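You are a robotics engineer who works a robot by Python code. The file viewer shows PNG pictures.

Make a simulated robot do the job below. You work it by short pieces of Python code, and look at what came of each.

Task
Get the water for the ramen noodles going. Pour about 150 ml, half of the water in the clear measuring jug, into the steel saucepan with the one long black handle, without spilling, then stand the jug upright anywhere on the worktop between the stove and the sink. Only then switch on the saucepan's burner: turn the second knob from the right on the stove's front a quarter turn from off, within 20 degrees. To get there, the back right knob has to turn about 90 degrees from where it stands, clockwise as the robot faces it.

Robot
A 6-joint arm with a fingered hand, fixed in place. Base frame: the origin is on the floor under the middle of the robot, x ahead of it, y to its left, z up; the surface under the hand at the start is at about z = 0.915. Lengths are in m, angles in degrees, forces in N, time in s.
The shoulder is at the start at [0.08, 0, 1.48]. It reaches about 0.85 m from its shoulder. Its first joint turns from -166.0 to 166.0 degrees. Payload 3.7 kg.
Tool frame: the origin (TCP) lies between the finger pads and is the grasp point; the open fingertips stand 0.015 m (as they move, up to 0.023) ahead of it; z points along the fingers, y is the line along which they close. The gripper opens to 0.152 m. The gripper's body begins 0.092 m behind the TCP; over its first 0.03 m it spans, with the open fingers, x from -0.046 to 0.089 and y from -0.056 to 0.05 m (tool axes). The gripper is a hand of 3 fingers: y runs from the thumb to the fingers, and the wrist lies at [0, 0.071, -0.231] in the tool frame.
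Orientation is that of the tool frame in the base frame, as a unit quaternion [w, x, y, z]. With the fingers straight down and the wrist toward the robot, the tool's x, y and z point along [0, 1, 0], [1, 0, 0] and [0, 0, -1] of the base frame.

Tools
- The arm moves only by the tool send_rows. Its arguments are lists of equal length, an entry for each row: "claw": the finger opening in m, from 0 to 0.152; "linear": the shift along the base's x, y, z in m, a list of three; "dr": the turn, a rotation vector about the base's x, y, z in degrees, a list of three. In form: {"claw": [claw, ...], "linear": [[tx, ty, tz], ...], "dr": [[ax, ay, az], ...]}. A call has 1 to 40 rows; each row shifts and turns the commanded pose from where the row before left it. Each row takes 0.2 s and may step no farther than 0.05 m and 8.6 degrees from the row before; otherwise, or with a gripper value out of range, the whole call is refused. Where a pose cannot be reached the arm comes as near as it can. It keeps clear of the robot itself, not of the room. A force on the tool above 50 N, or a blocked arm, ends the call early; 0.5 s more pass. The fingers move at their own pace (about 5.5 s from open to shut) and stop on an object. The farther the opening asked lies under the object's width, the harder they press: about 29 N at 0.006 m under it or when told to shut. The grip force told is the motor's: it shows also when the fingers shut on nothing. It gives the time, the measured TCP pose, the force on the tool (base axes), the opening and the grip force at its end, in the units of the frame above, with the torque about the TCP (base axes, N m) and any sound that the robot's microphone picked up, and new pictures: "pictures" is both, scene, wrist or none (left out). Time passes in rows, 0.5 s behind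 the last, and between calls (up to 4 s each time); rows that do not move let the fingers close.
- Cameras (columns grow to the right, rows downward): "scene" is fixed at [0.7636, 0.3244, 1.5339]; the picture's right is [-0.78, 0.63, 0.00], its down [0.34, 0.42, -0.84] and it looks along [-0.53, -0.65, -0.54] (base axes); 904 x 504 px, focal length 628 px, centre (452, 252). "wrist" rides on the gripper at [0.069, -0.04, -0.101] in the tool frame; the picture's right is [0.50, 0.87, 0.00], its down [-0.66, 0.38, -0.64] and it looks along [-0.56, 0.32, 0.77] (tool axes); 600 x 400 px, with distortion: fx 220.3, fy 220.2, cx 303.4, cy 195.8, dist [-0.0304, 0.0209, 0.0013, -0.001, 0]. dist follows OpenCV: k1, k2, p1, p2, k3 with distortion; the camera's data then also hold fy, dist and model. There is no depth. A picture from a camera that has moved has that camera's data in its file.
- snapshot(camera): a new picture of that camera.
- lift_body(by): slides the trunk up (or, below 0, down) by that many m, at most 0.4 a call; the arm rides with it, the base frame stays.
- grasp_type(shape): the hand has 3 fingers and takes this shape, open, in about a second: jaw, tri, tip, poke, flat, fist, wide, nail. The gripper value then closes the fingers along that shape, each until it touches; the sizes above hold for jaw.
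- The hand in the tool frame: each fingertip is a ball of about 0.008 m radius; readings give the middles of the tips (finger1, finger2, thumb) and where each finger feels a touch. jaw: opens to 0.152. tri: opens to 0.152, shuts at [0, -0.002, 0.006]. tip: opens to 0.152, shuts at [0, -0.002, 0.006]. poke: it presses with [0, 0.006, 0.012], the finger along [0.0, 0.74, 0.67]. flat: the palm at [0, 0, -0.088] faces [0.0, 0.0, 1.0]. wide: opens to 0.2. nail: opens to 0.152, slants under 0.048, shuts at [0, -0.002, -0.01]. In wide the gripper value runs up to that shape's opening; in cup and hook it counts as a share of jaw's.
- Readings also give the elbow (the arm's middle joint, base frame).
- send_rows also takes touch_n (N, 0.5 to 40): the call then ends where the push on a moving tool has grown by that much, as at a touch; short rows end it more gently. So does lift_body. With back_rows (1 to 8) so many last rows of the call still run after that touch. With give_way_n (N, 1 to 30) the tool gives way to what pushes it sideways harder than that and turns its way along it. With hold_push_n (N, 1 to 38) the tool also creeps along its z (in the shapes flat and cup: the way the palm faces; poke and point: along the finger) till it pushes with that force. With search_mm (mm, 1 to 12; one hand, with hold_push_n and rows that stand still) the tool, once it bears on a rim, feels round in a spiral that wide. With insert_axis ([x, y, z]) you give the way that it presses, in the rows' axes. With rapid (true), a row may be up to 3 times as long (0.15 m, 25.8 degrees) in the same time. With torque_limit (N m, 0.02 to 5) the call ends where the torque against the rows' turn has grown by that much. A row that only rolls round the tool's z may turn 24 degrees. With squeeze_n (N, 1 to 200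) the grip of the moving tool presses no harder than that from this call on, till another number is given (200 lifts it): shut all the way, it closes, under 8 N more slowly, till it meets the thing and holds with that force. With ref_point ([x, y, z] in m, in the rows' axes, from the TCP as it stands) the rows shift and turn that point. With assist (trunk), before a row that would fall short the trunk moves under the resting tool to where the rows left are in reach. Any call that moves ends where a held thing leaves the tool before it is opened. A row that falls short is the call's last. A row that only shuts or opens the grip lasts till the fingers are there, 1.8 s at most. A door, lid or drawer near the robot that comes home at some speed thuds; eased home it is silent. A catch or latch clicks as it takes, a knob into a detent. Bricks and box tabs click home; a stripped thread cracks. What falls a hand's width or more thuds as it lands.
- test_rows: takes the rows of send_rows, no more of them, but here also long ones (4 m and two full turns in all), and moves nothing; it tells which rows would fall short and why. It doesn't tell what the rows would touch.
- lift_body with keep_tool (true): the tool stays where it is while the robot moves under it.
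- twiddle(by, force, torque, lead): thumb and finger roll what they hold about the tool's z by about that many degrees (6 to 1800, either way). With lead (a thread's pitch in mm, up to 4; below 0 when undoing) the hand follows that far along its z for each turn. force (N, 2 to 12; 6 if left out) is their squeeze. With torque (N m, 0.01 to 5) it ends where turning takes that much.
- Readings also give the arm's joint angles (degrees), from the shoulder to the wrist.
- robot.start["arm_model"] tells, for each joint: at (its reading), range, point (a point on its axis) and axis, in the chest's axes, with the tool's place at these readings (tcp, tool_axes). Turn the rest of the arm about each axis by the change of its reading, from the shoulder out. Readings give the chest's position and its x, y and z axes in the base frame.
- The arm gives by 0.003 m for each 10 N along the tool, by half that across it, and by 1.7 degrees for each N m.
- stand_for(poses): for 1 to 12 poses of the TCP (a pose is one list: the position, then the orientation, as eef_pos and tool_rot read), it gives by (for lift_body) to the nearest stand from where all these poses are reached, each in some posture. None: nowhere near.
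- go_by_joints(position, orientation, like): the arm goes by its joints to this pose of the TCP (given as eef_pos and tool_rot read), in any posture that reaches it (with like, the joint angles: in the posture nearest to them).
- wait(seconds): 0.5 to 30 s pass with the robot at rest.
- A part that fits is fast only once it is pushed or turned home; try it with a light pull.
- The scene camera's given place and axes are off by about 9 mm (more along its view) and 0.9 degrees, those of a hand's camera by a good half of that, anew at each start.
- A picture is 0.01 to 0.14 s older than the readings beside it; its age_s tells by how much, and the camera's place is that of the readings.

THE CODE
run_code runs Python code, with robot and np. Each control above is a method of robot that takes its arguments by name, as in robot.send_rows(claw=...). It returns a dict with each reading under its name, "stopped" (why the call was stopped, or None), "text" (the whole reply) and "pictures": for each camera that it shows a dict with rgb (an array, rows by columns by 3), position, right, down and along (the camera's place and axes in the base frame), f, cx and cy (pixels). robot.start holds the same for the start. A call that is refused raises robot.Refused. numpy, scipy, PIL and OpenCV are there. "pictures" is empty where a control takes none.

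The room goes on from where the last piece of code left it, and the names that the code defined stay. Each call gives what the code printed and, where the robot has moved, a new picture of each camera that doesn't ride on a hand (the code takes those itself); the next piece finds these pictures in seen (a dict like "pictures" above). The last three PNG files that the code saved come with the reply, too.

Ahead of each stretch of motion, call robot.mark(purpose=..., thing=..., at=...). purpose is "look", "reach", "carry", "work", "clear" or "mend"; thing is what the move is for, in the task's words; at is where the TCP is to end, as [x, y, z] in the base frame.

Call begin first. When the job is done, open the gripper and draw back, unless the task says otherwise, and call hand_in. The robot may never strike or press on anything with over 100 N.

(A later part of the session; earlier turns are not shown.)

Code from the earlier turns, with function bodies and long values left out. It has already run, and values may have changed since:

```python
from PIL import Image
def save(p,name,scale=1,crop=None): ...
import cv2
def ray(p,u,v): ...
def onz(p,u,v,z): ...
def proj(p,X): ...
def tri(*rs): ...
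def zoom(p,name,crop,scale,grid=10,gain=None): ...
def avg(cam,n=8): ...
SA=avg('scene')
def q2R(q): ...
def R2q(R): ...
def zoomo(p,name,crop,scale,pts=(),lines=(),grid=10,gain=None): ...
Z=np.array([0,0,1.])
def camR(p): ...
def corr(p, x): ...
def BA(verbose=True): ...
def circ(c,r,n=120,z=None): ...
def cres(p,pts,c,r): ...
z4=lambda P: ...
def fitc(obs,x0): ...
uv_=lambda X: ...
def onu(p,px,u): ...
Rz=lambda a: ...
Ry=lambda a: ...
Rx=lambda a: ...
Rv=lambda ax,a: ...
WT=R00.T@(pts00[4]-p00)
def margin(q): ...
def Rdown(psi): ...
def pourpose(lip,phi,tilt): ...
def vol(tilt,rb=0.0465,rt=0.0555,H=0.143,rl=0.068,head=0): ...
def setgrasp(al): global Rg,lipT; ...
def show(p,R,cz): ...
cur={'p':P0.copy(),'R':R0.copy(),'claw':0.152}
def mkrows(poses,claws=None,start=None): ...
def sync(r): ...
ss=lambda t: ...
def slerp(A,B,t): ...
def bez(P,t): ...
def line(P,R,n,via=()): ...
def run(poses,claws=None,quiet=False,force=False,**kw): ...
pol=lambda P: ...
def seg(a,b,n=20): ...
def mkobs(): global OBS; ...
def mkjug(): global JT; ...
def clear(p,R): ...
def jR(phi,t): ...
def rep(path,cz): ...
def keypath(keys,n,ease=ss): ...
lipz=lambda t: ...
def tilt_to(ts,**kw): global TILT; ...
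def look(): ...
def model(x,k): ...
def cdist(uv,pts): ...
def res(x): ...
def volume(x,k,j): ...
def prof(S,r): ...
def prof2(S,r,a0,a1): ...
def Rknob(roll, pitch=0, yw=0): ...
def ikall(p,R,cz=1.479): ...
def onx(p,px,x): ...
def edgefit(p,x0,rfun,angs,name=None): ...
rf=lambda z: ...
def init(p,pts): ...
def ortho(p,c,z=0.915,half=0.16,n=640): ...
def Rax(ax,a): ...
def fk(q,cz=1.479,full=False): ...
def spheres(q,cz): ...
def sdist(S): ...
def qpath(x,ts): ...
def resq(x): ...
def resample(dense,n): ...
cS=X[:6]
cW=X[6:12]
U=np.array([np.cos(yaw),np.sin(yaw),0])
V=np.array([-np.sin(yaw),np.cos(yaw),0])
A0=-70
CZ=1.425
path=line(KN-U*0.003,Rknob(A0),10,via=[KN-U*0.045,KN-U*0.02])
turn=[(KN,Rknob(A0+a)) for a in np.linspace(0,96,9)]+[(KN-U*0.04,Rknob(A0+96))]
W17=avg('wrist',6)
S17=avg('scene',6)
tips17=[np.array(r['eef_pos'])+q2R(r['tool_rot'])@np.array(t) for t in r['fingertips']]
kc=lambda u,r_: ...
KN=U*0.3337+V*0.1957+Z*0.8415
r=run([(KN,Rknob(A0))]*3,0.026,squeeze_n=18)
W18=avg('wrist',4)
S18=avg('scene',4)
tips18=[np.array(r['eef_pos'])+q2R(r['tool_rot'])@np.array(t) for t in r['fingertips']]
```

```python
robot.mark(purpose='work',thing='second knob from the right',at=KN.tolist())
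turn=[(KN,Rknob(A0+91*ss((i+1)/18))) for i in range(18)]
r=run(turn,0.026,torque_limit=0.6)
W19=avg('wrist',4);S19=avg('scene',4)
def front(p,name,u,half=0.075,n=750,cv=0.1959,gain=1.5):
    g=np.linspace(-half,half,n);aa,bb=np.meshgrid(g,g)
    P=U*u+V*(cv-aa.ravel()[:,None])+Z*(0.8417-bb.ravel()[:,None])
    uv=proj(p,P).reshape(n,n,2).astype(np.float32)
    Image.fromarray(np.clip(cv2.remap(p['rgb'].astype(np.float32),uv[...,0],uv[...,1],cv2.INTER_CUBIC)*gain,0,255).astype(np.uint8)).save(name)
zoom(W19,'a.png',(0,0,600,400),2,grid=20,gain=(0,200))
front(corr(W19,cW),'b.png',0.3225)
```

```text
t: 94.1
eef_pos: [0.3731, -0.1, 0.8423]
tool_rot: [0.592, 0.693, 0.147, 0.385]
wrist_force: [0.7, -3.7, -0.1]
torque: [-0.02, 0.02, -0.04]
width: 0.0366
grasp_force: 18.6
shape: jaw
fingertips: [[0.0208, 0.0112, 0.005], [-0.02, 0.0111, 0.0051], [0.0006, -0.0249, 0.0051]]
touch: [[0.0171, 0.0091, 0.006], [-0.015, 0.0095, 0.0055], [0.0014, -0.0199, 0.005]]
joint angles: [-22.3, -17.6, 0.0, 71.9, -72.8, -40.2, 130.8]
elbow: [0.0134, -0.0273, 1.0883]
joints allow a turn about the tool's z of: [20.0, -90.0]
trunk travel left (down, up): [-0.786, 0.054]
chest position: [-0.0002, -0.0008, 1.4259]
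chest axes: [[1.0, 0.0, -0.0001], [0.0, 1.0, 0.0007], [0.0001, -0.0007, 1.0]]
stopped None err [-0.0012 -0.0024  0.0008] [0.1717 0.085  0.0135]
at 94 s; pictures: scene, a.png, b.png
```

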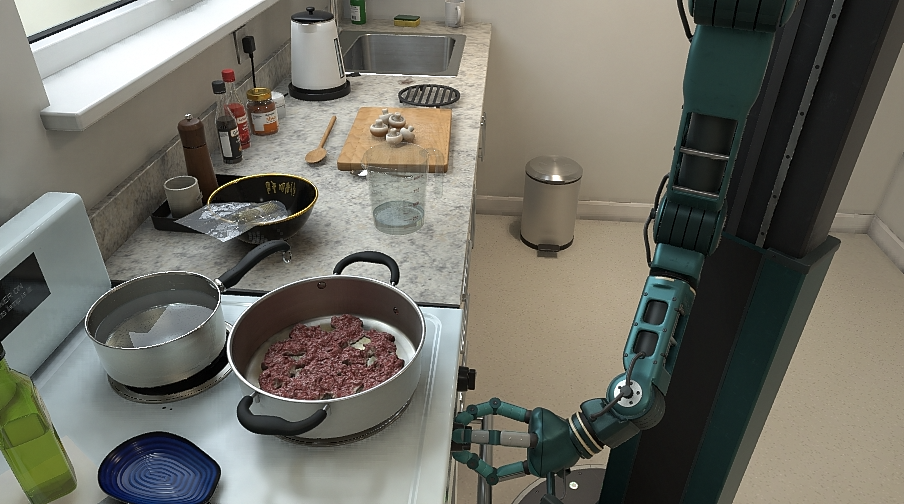

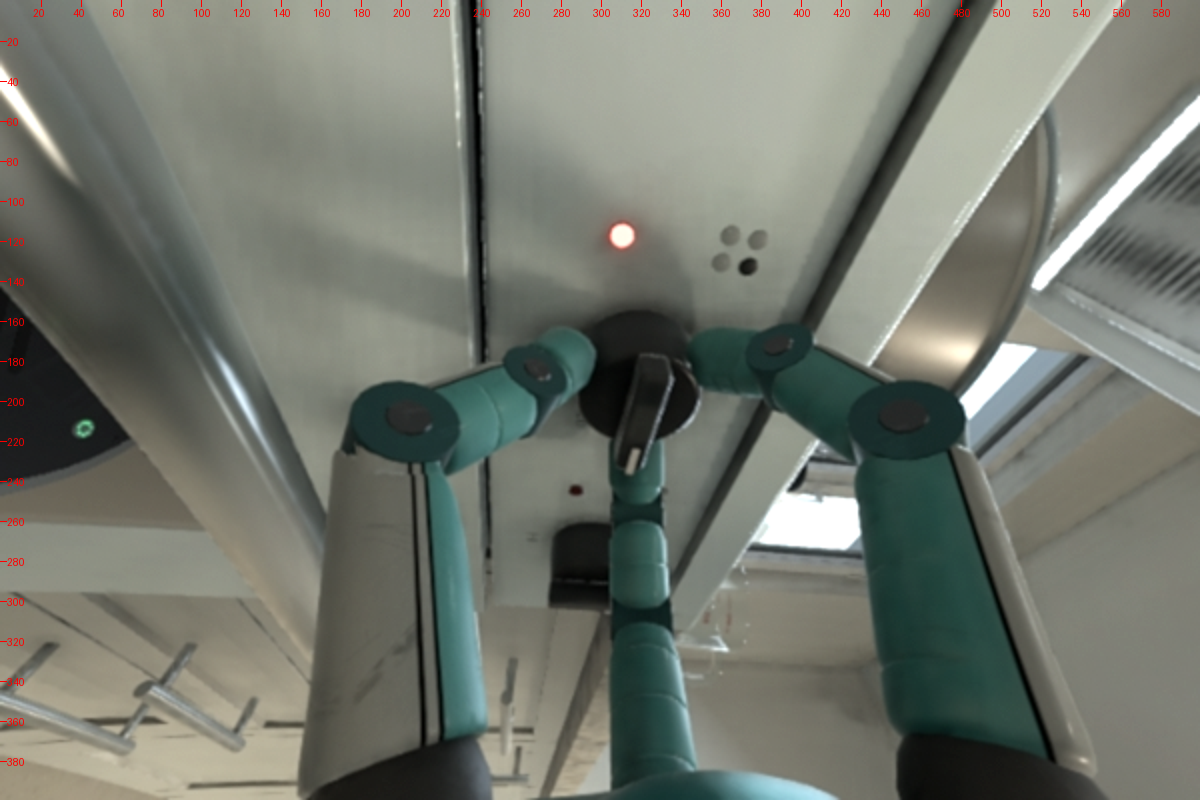

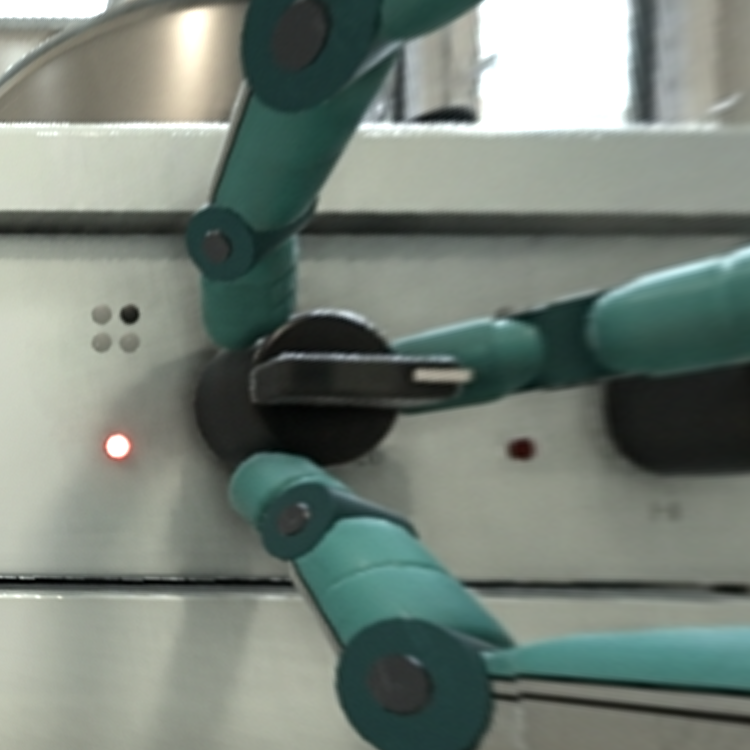

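```python
Rend=Rknob(5,12);Pend=U*0.245+V*0.235+Z*0.91
R1=cur['R'].copy()
back=[]
for i in range(12):
    t=ss((i+1)/12);p=bez([KN,KN-U*0.05,KN-U*0.075,Pend],t);back.append((p,slerp(R1,Rend,ss(max(0,(t-0.2)/0.8)))))
for p,R in back[1::2]:
    q=[q for q in ikall(p,R,CZ) if q[5]<0][0];print(uv_(p),np.round(q),fk(q,CZ,True)[2][2],p+R@WT)
print(robot.test_rows(**mkrows(back,0.06))['text'])
robot.mark(purpose='clear',thing='second knob from the right',at=Pend.tolist())
r=run([(KN,R1)]*2+back,[0.056]*6+list(np.linspace(0.06,0.10,8)))
W20=avg('wrist',4);S20=avg('scene',6)
front(corr(W20,cW),'a.png',0.3225,half=0.2,n=1000,cv=0.22)
d=np.abs(S20['rgb']-SA['rgb']).mean(2);Image.fromarray(np.clip(d*5,0,255).astype(np.uint8)).resize((1356,756)).save('b.png')
save(S20,'c.png',2)
```

```text
[0.323  0.1957 0.8415] [-28. -18.   0.  72. -71. -44. 133.] [ 0.0165 -0.0336  1.0898] [0.1858 0.0552 0.9076]
[0.2996 0.1964 0.8427] [-39. -19.   0.  73. -67. -53. 137.] [ 0.0206 -0.0485  1.0909] [0.17   0.0721 0.9096]
[0.2757 0.2006 0.8501] [-48. -21.   0.  81. -55. -63. 129.] [ 0.0226 -0.065   1.0934] [0.1626 0.0916 0.9332]
[0.2582 0.2117 0.8693] [-51. -21.   0.  92. -44. -74. 115.] [ 0.0231 -0.0718  1.0947] [0.1704 0.1117 0.9746]
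[0.2482 0.2269 0.8959] [-52. -21.   0. 100. -39. -83. 106.] [ 0.0274 -0.0686  1.0933] [0.1816 0.1297 1.0117]
[0.245 0.235 0.91 ] [-53. -20.   0. 103. -38. -86. 104.] [ 0.0306 -0.0657  1.0922] [0.1859 0.1377 1.0269]
every row is in reach
fingertips at the last pose, as now bent (base frame): [[0.359, 0.001, 0.922], [0.329, -0.027, 0.917], [0.34, -0.006, 0.884]]
t: 98.2
eef_pos: [0.339, -0.0062, 0.91]
tool_rot: [0.569, 0.731, 0.265, 0.267]
wrist_force: [0.2, 0.4, 0.4]
torque: [0.01, 0.05, 0.07]
width: 0.1003
grasp_force: 0.0
shape: jaw
fingertips: [[0.05, 0.0291, 0.0059], [-0.0507, 0.0287, 0.0071], [-0.0001, -0.0578, 0.0067]]
joint angles: [-52.7, -19.7, 0.0, 103.0, -38.2, -86.1, 104.2]
elbow: [0.0274, -0.0661, 1.0928]
joints allow a turn about the tool's z of: [50.0, -50.0]
trunk travel left (down, up): [-0.786, 0.054]
chest position: [-0.0001, -0.0004, 1.4255]
chest axes: [[1.0, 0.0, 0.0], [0.0, 1.0, 0.0], [0.0, 0.0, 1.0]]
stopped None err [-0.0004  0.0009  0.    ] [ 0.2168 -0.0758  0.0203]
at 98 s; pictures: scene, a.png, b.png, c.png
```

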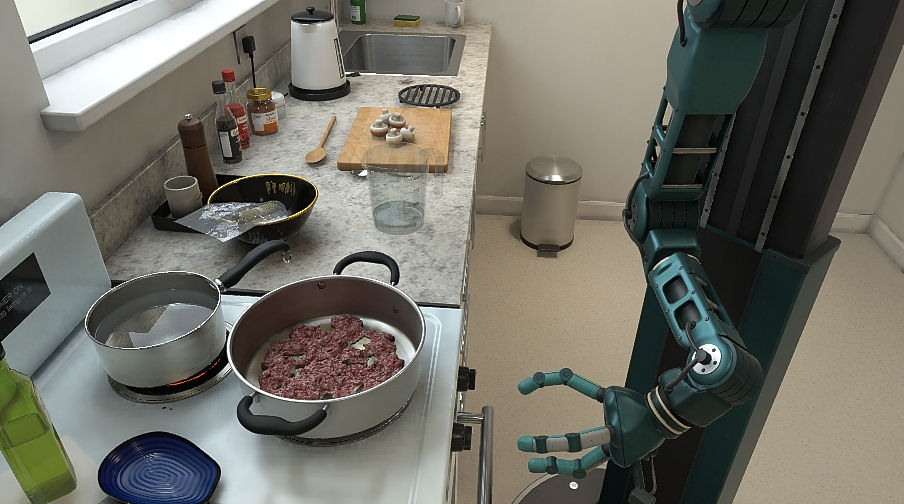

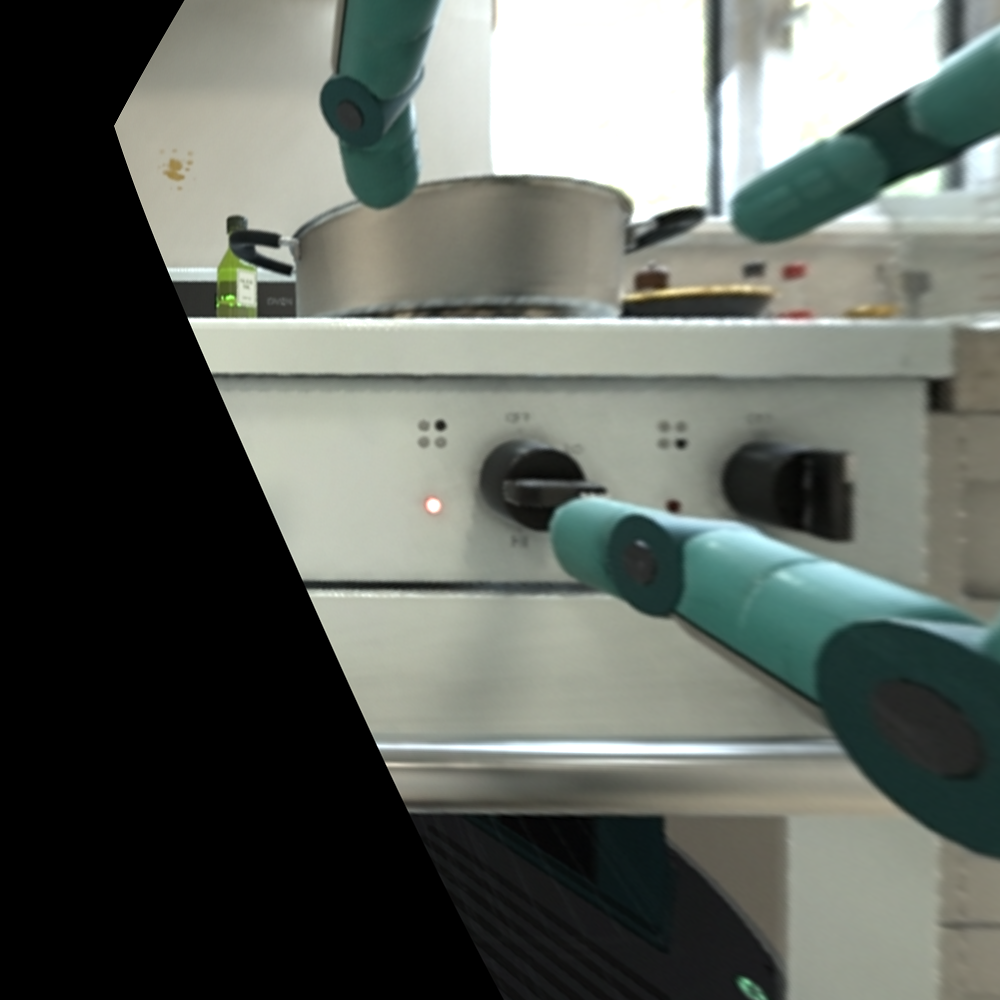

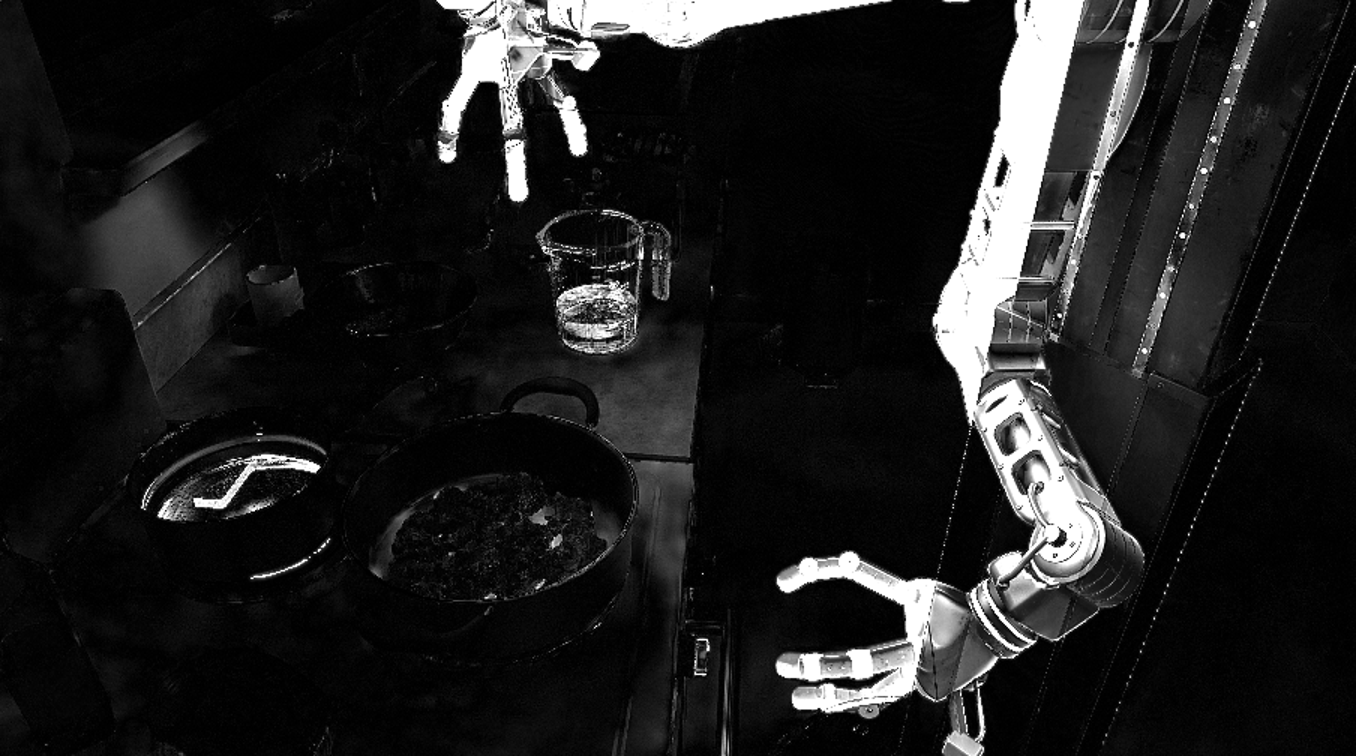

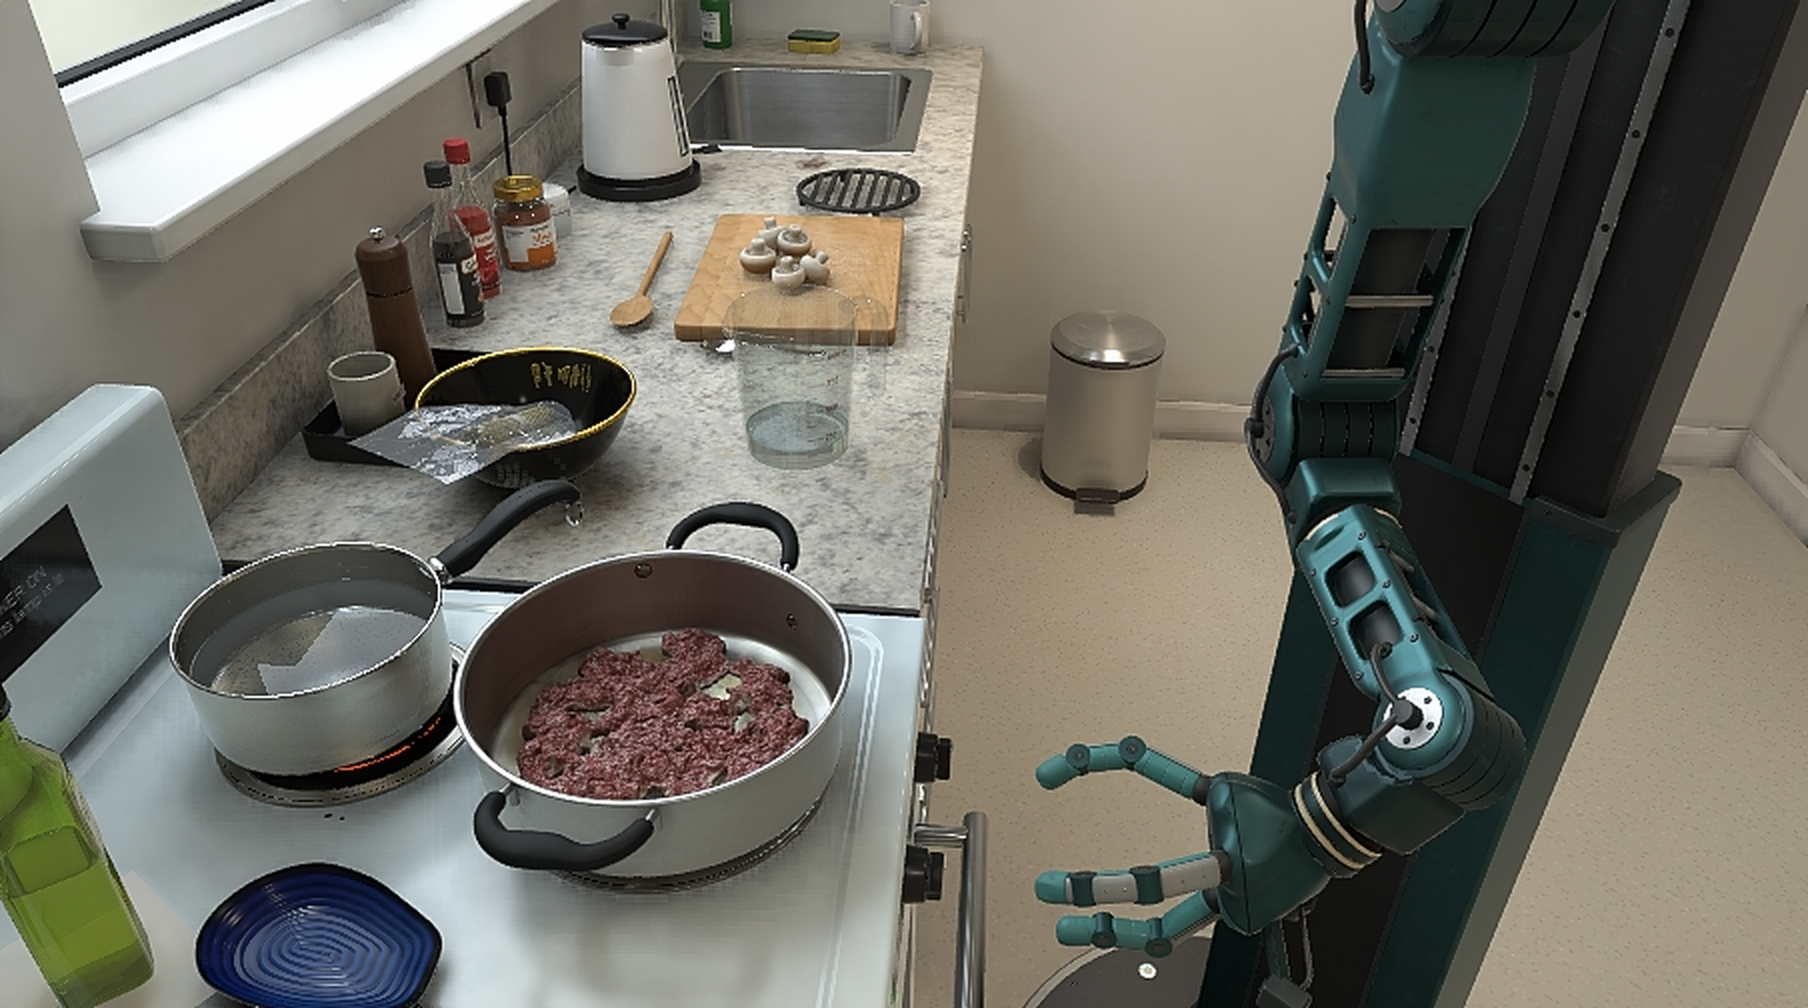

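Request:
hand_in()

```text
Handed in.
```

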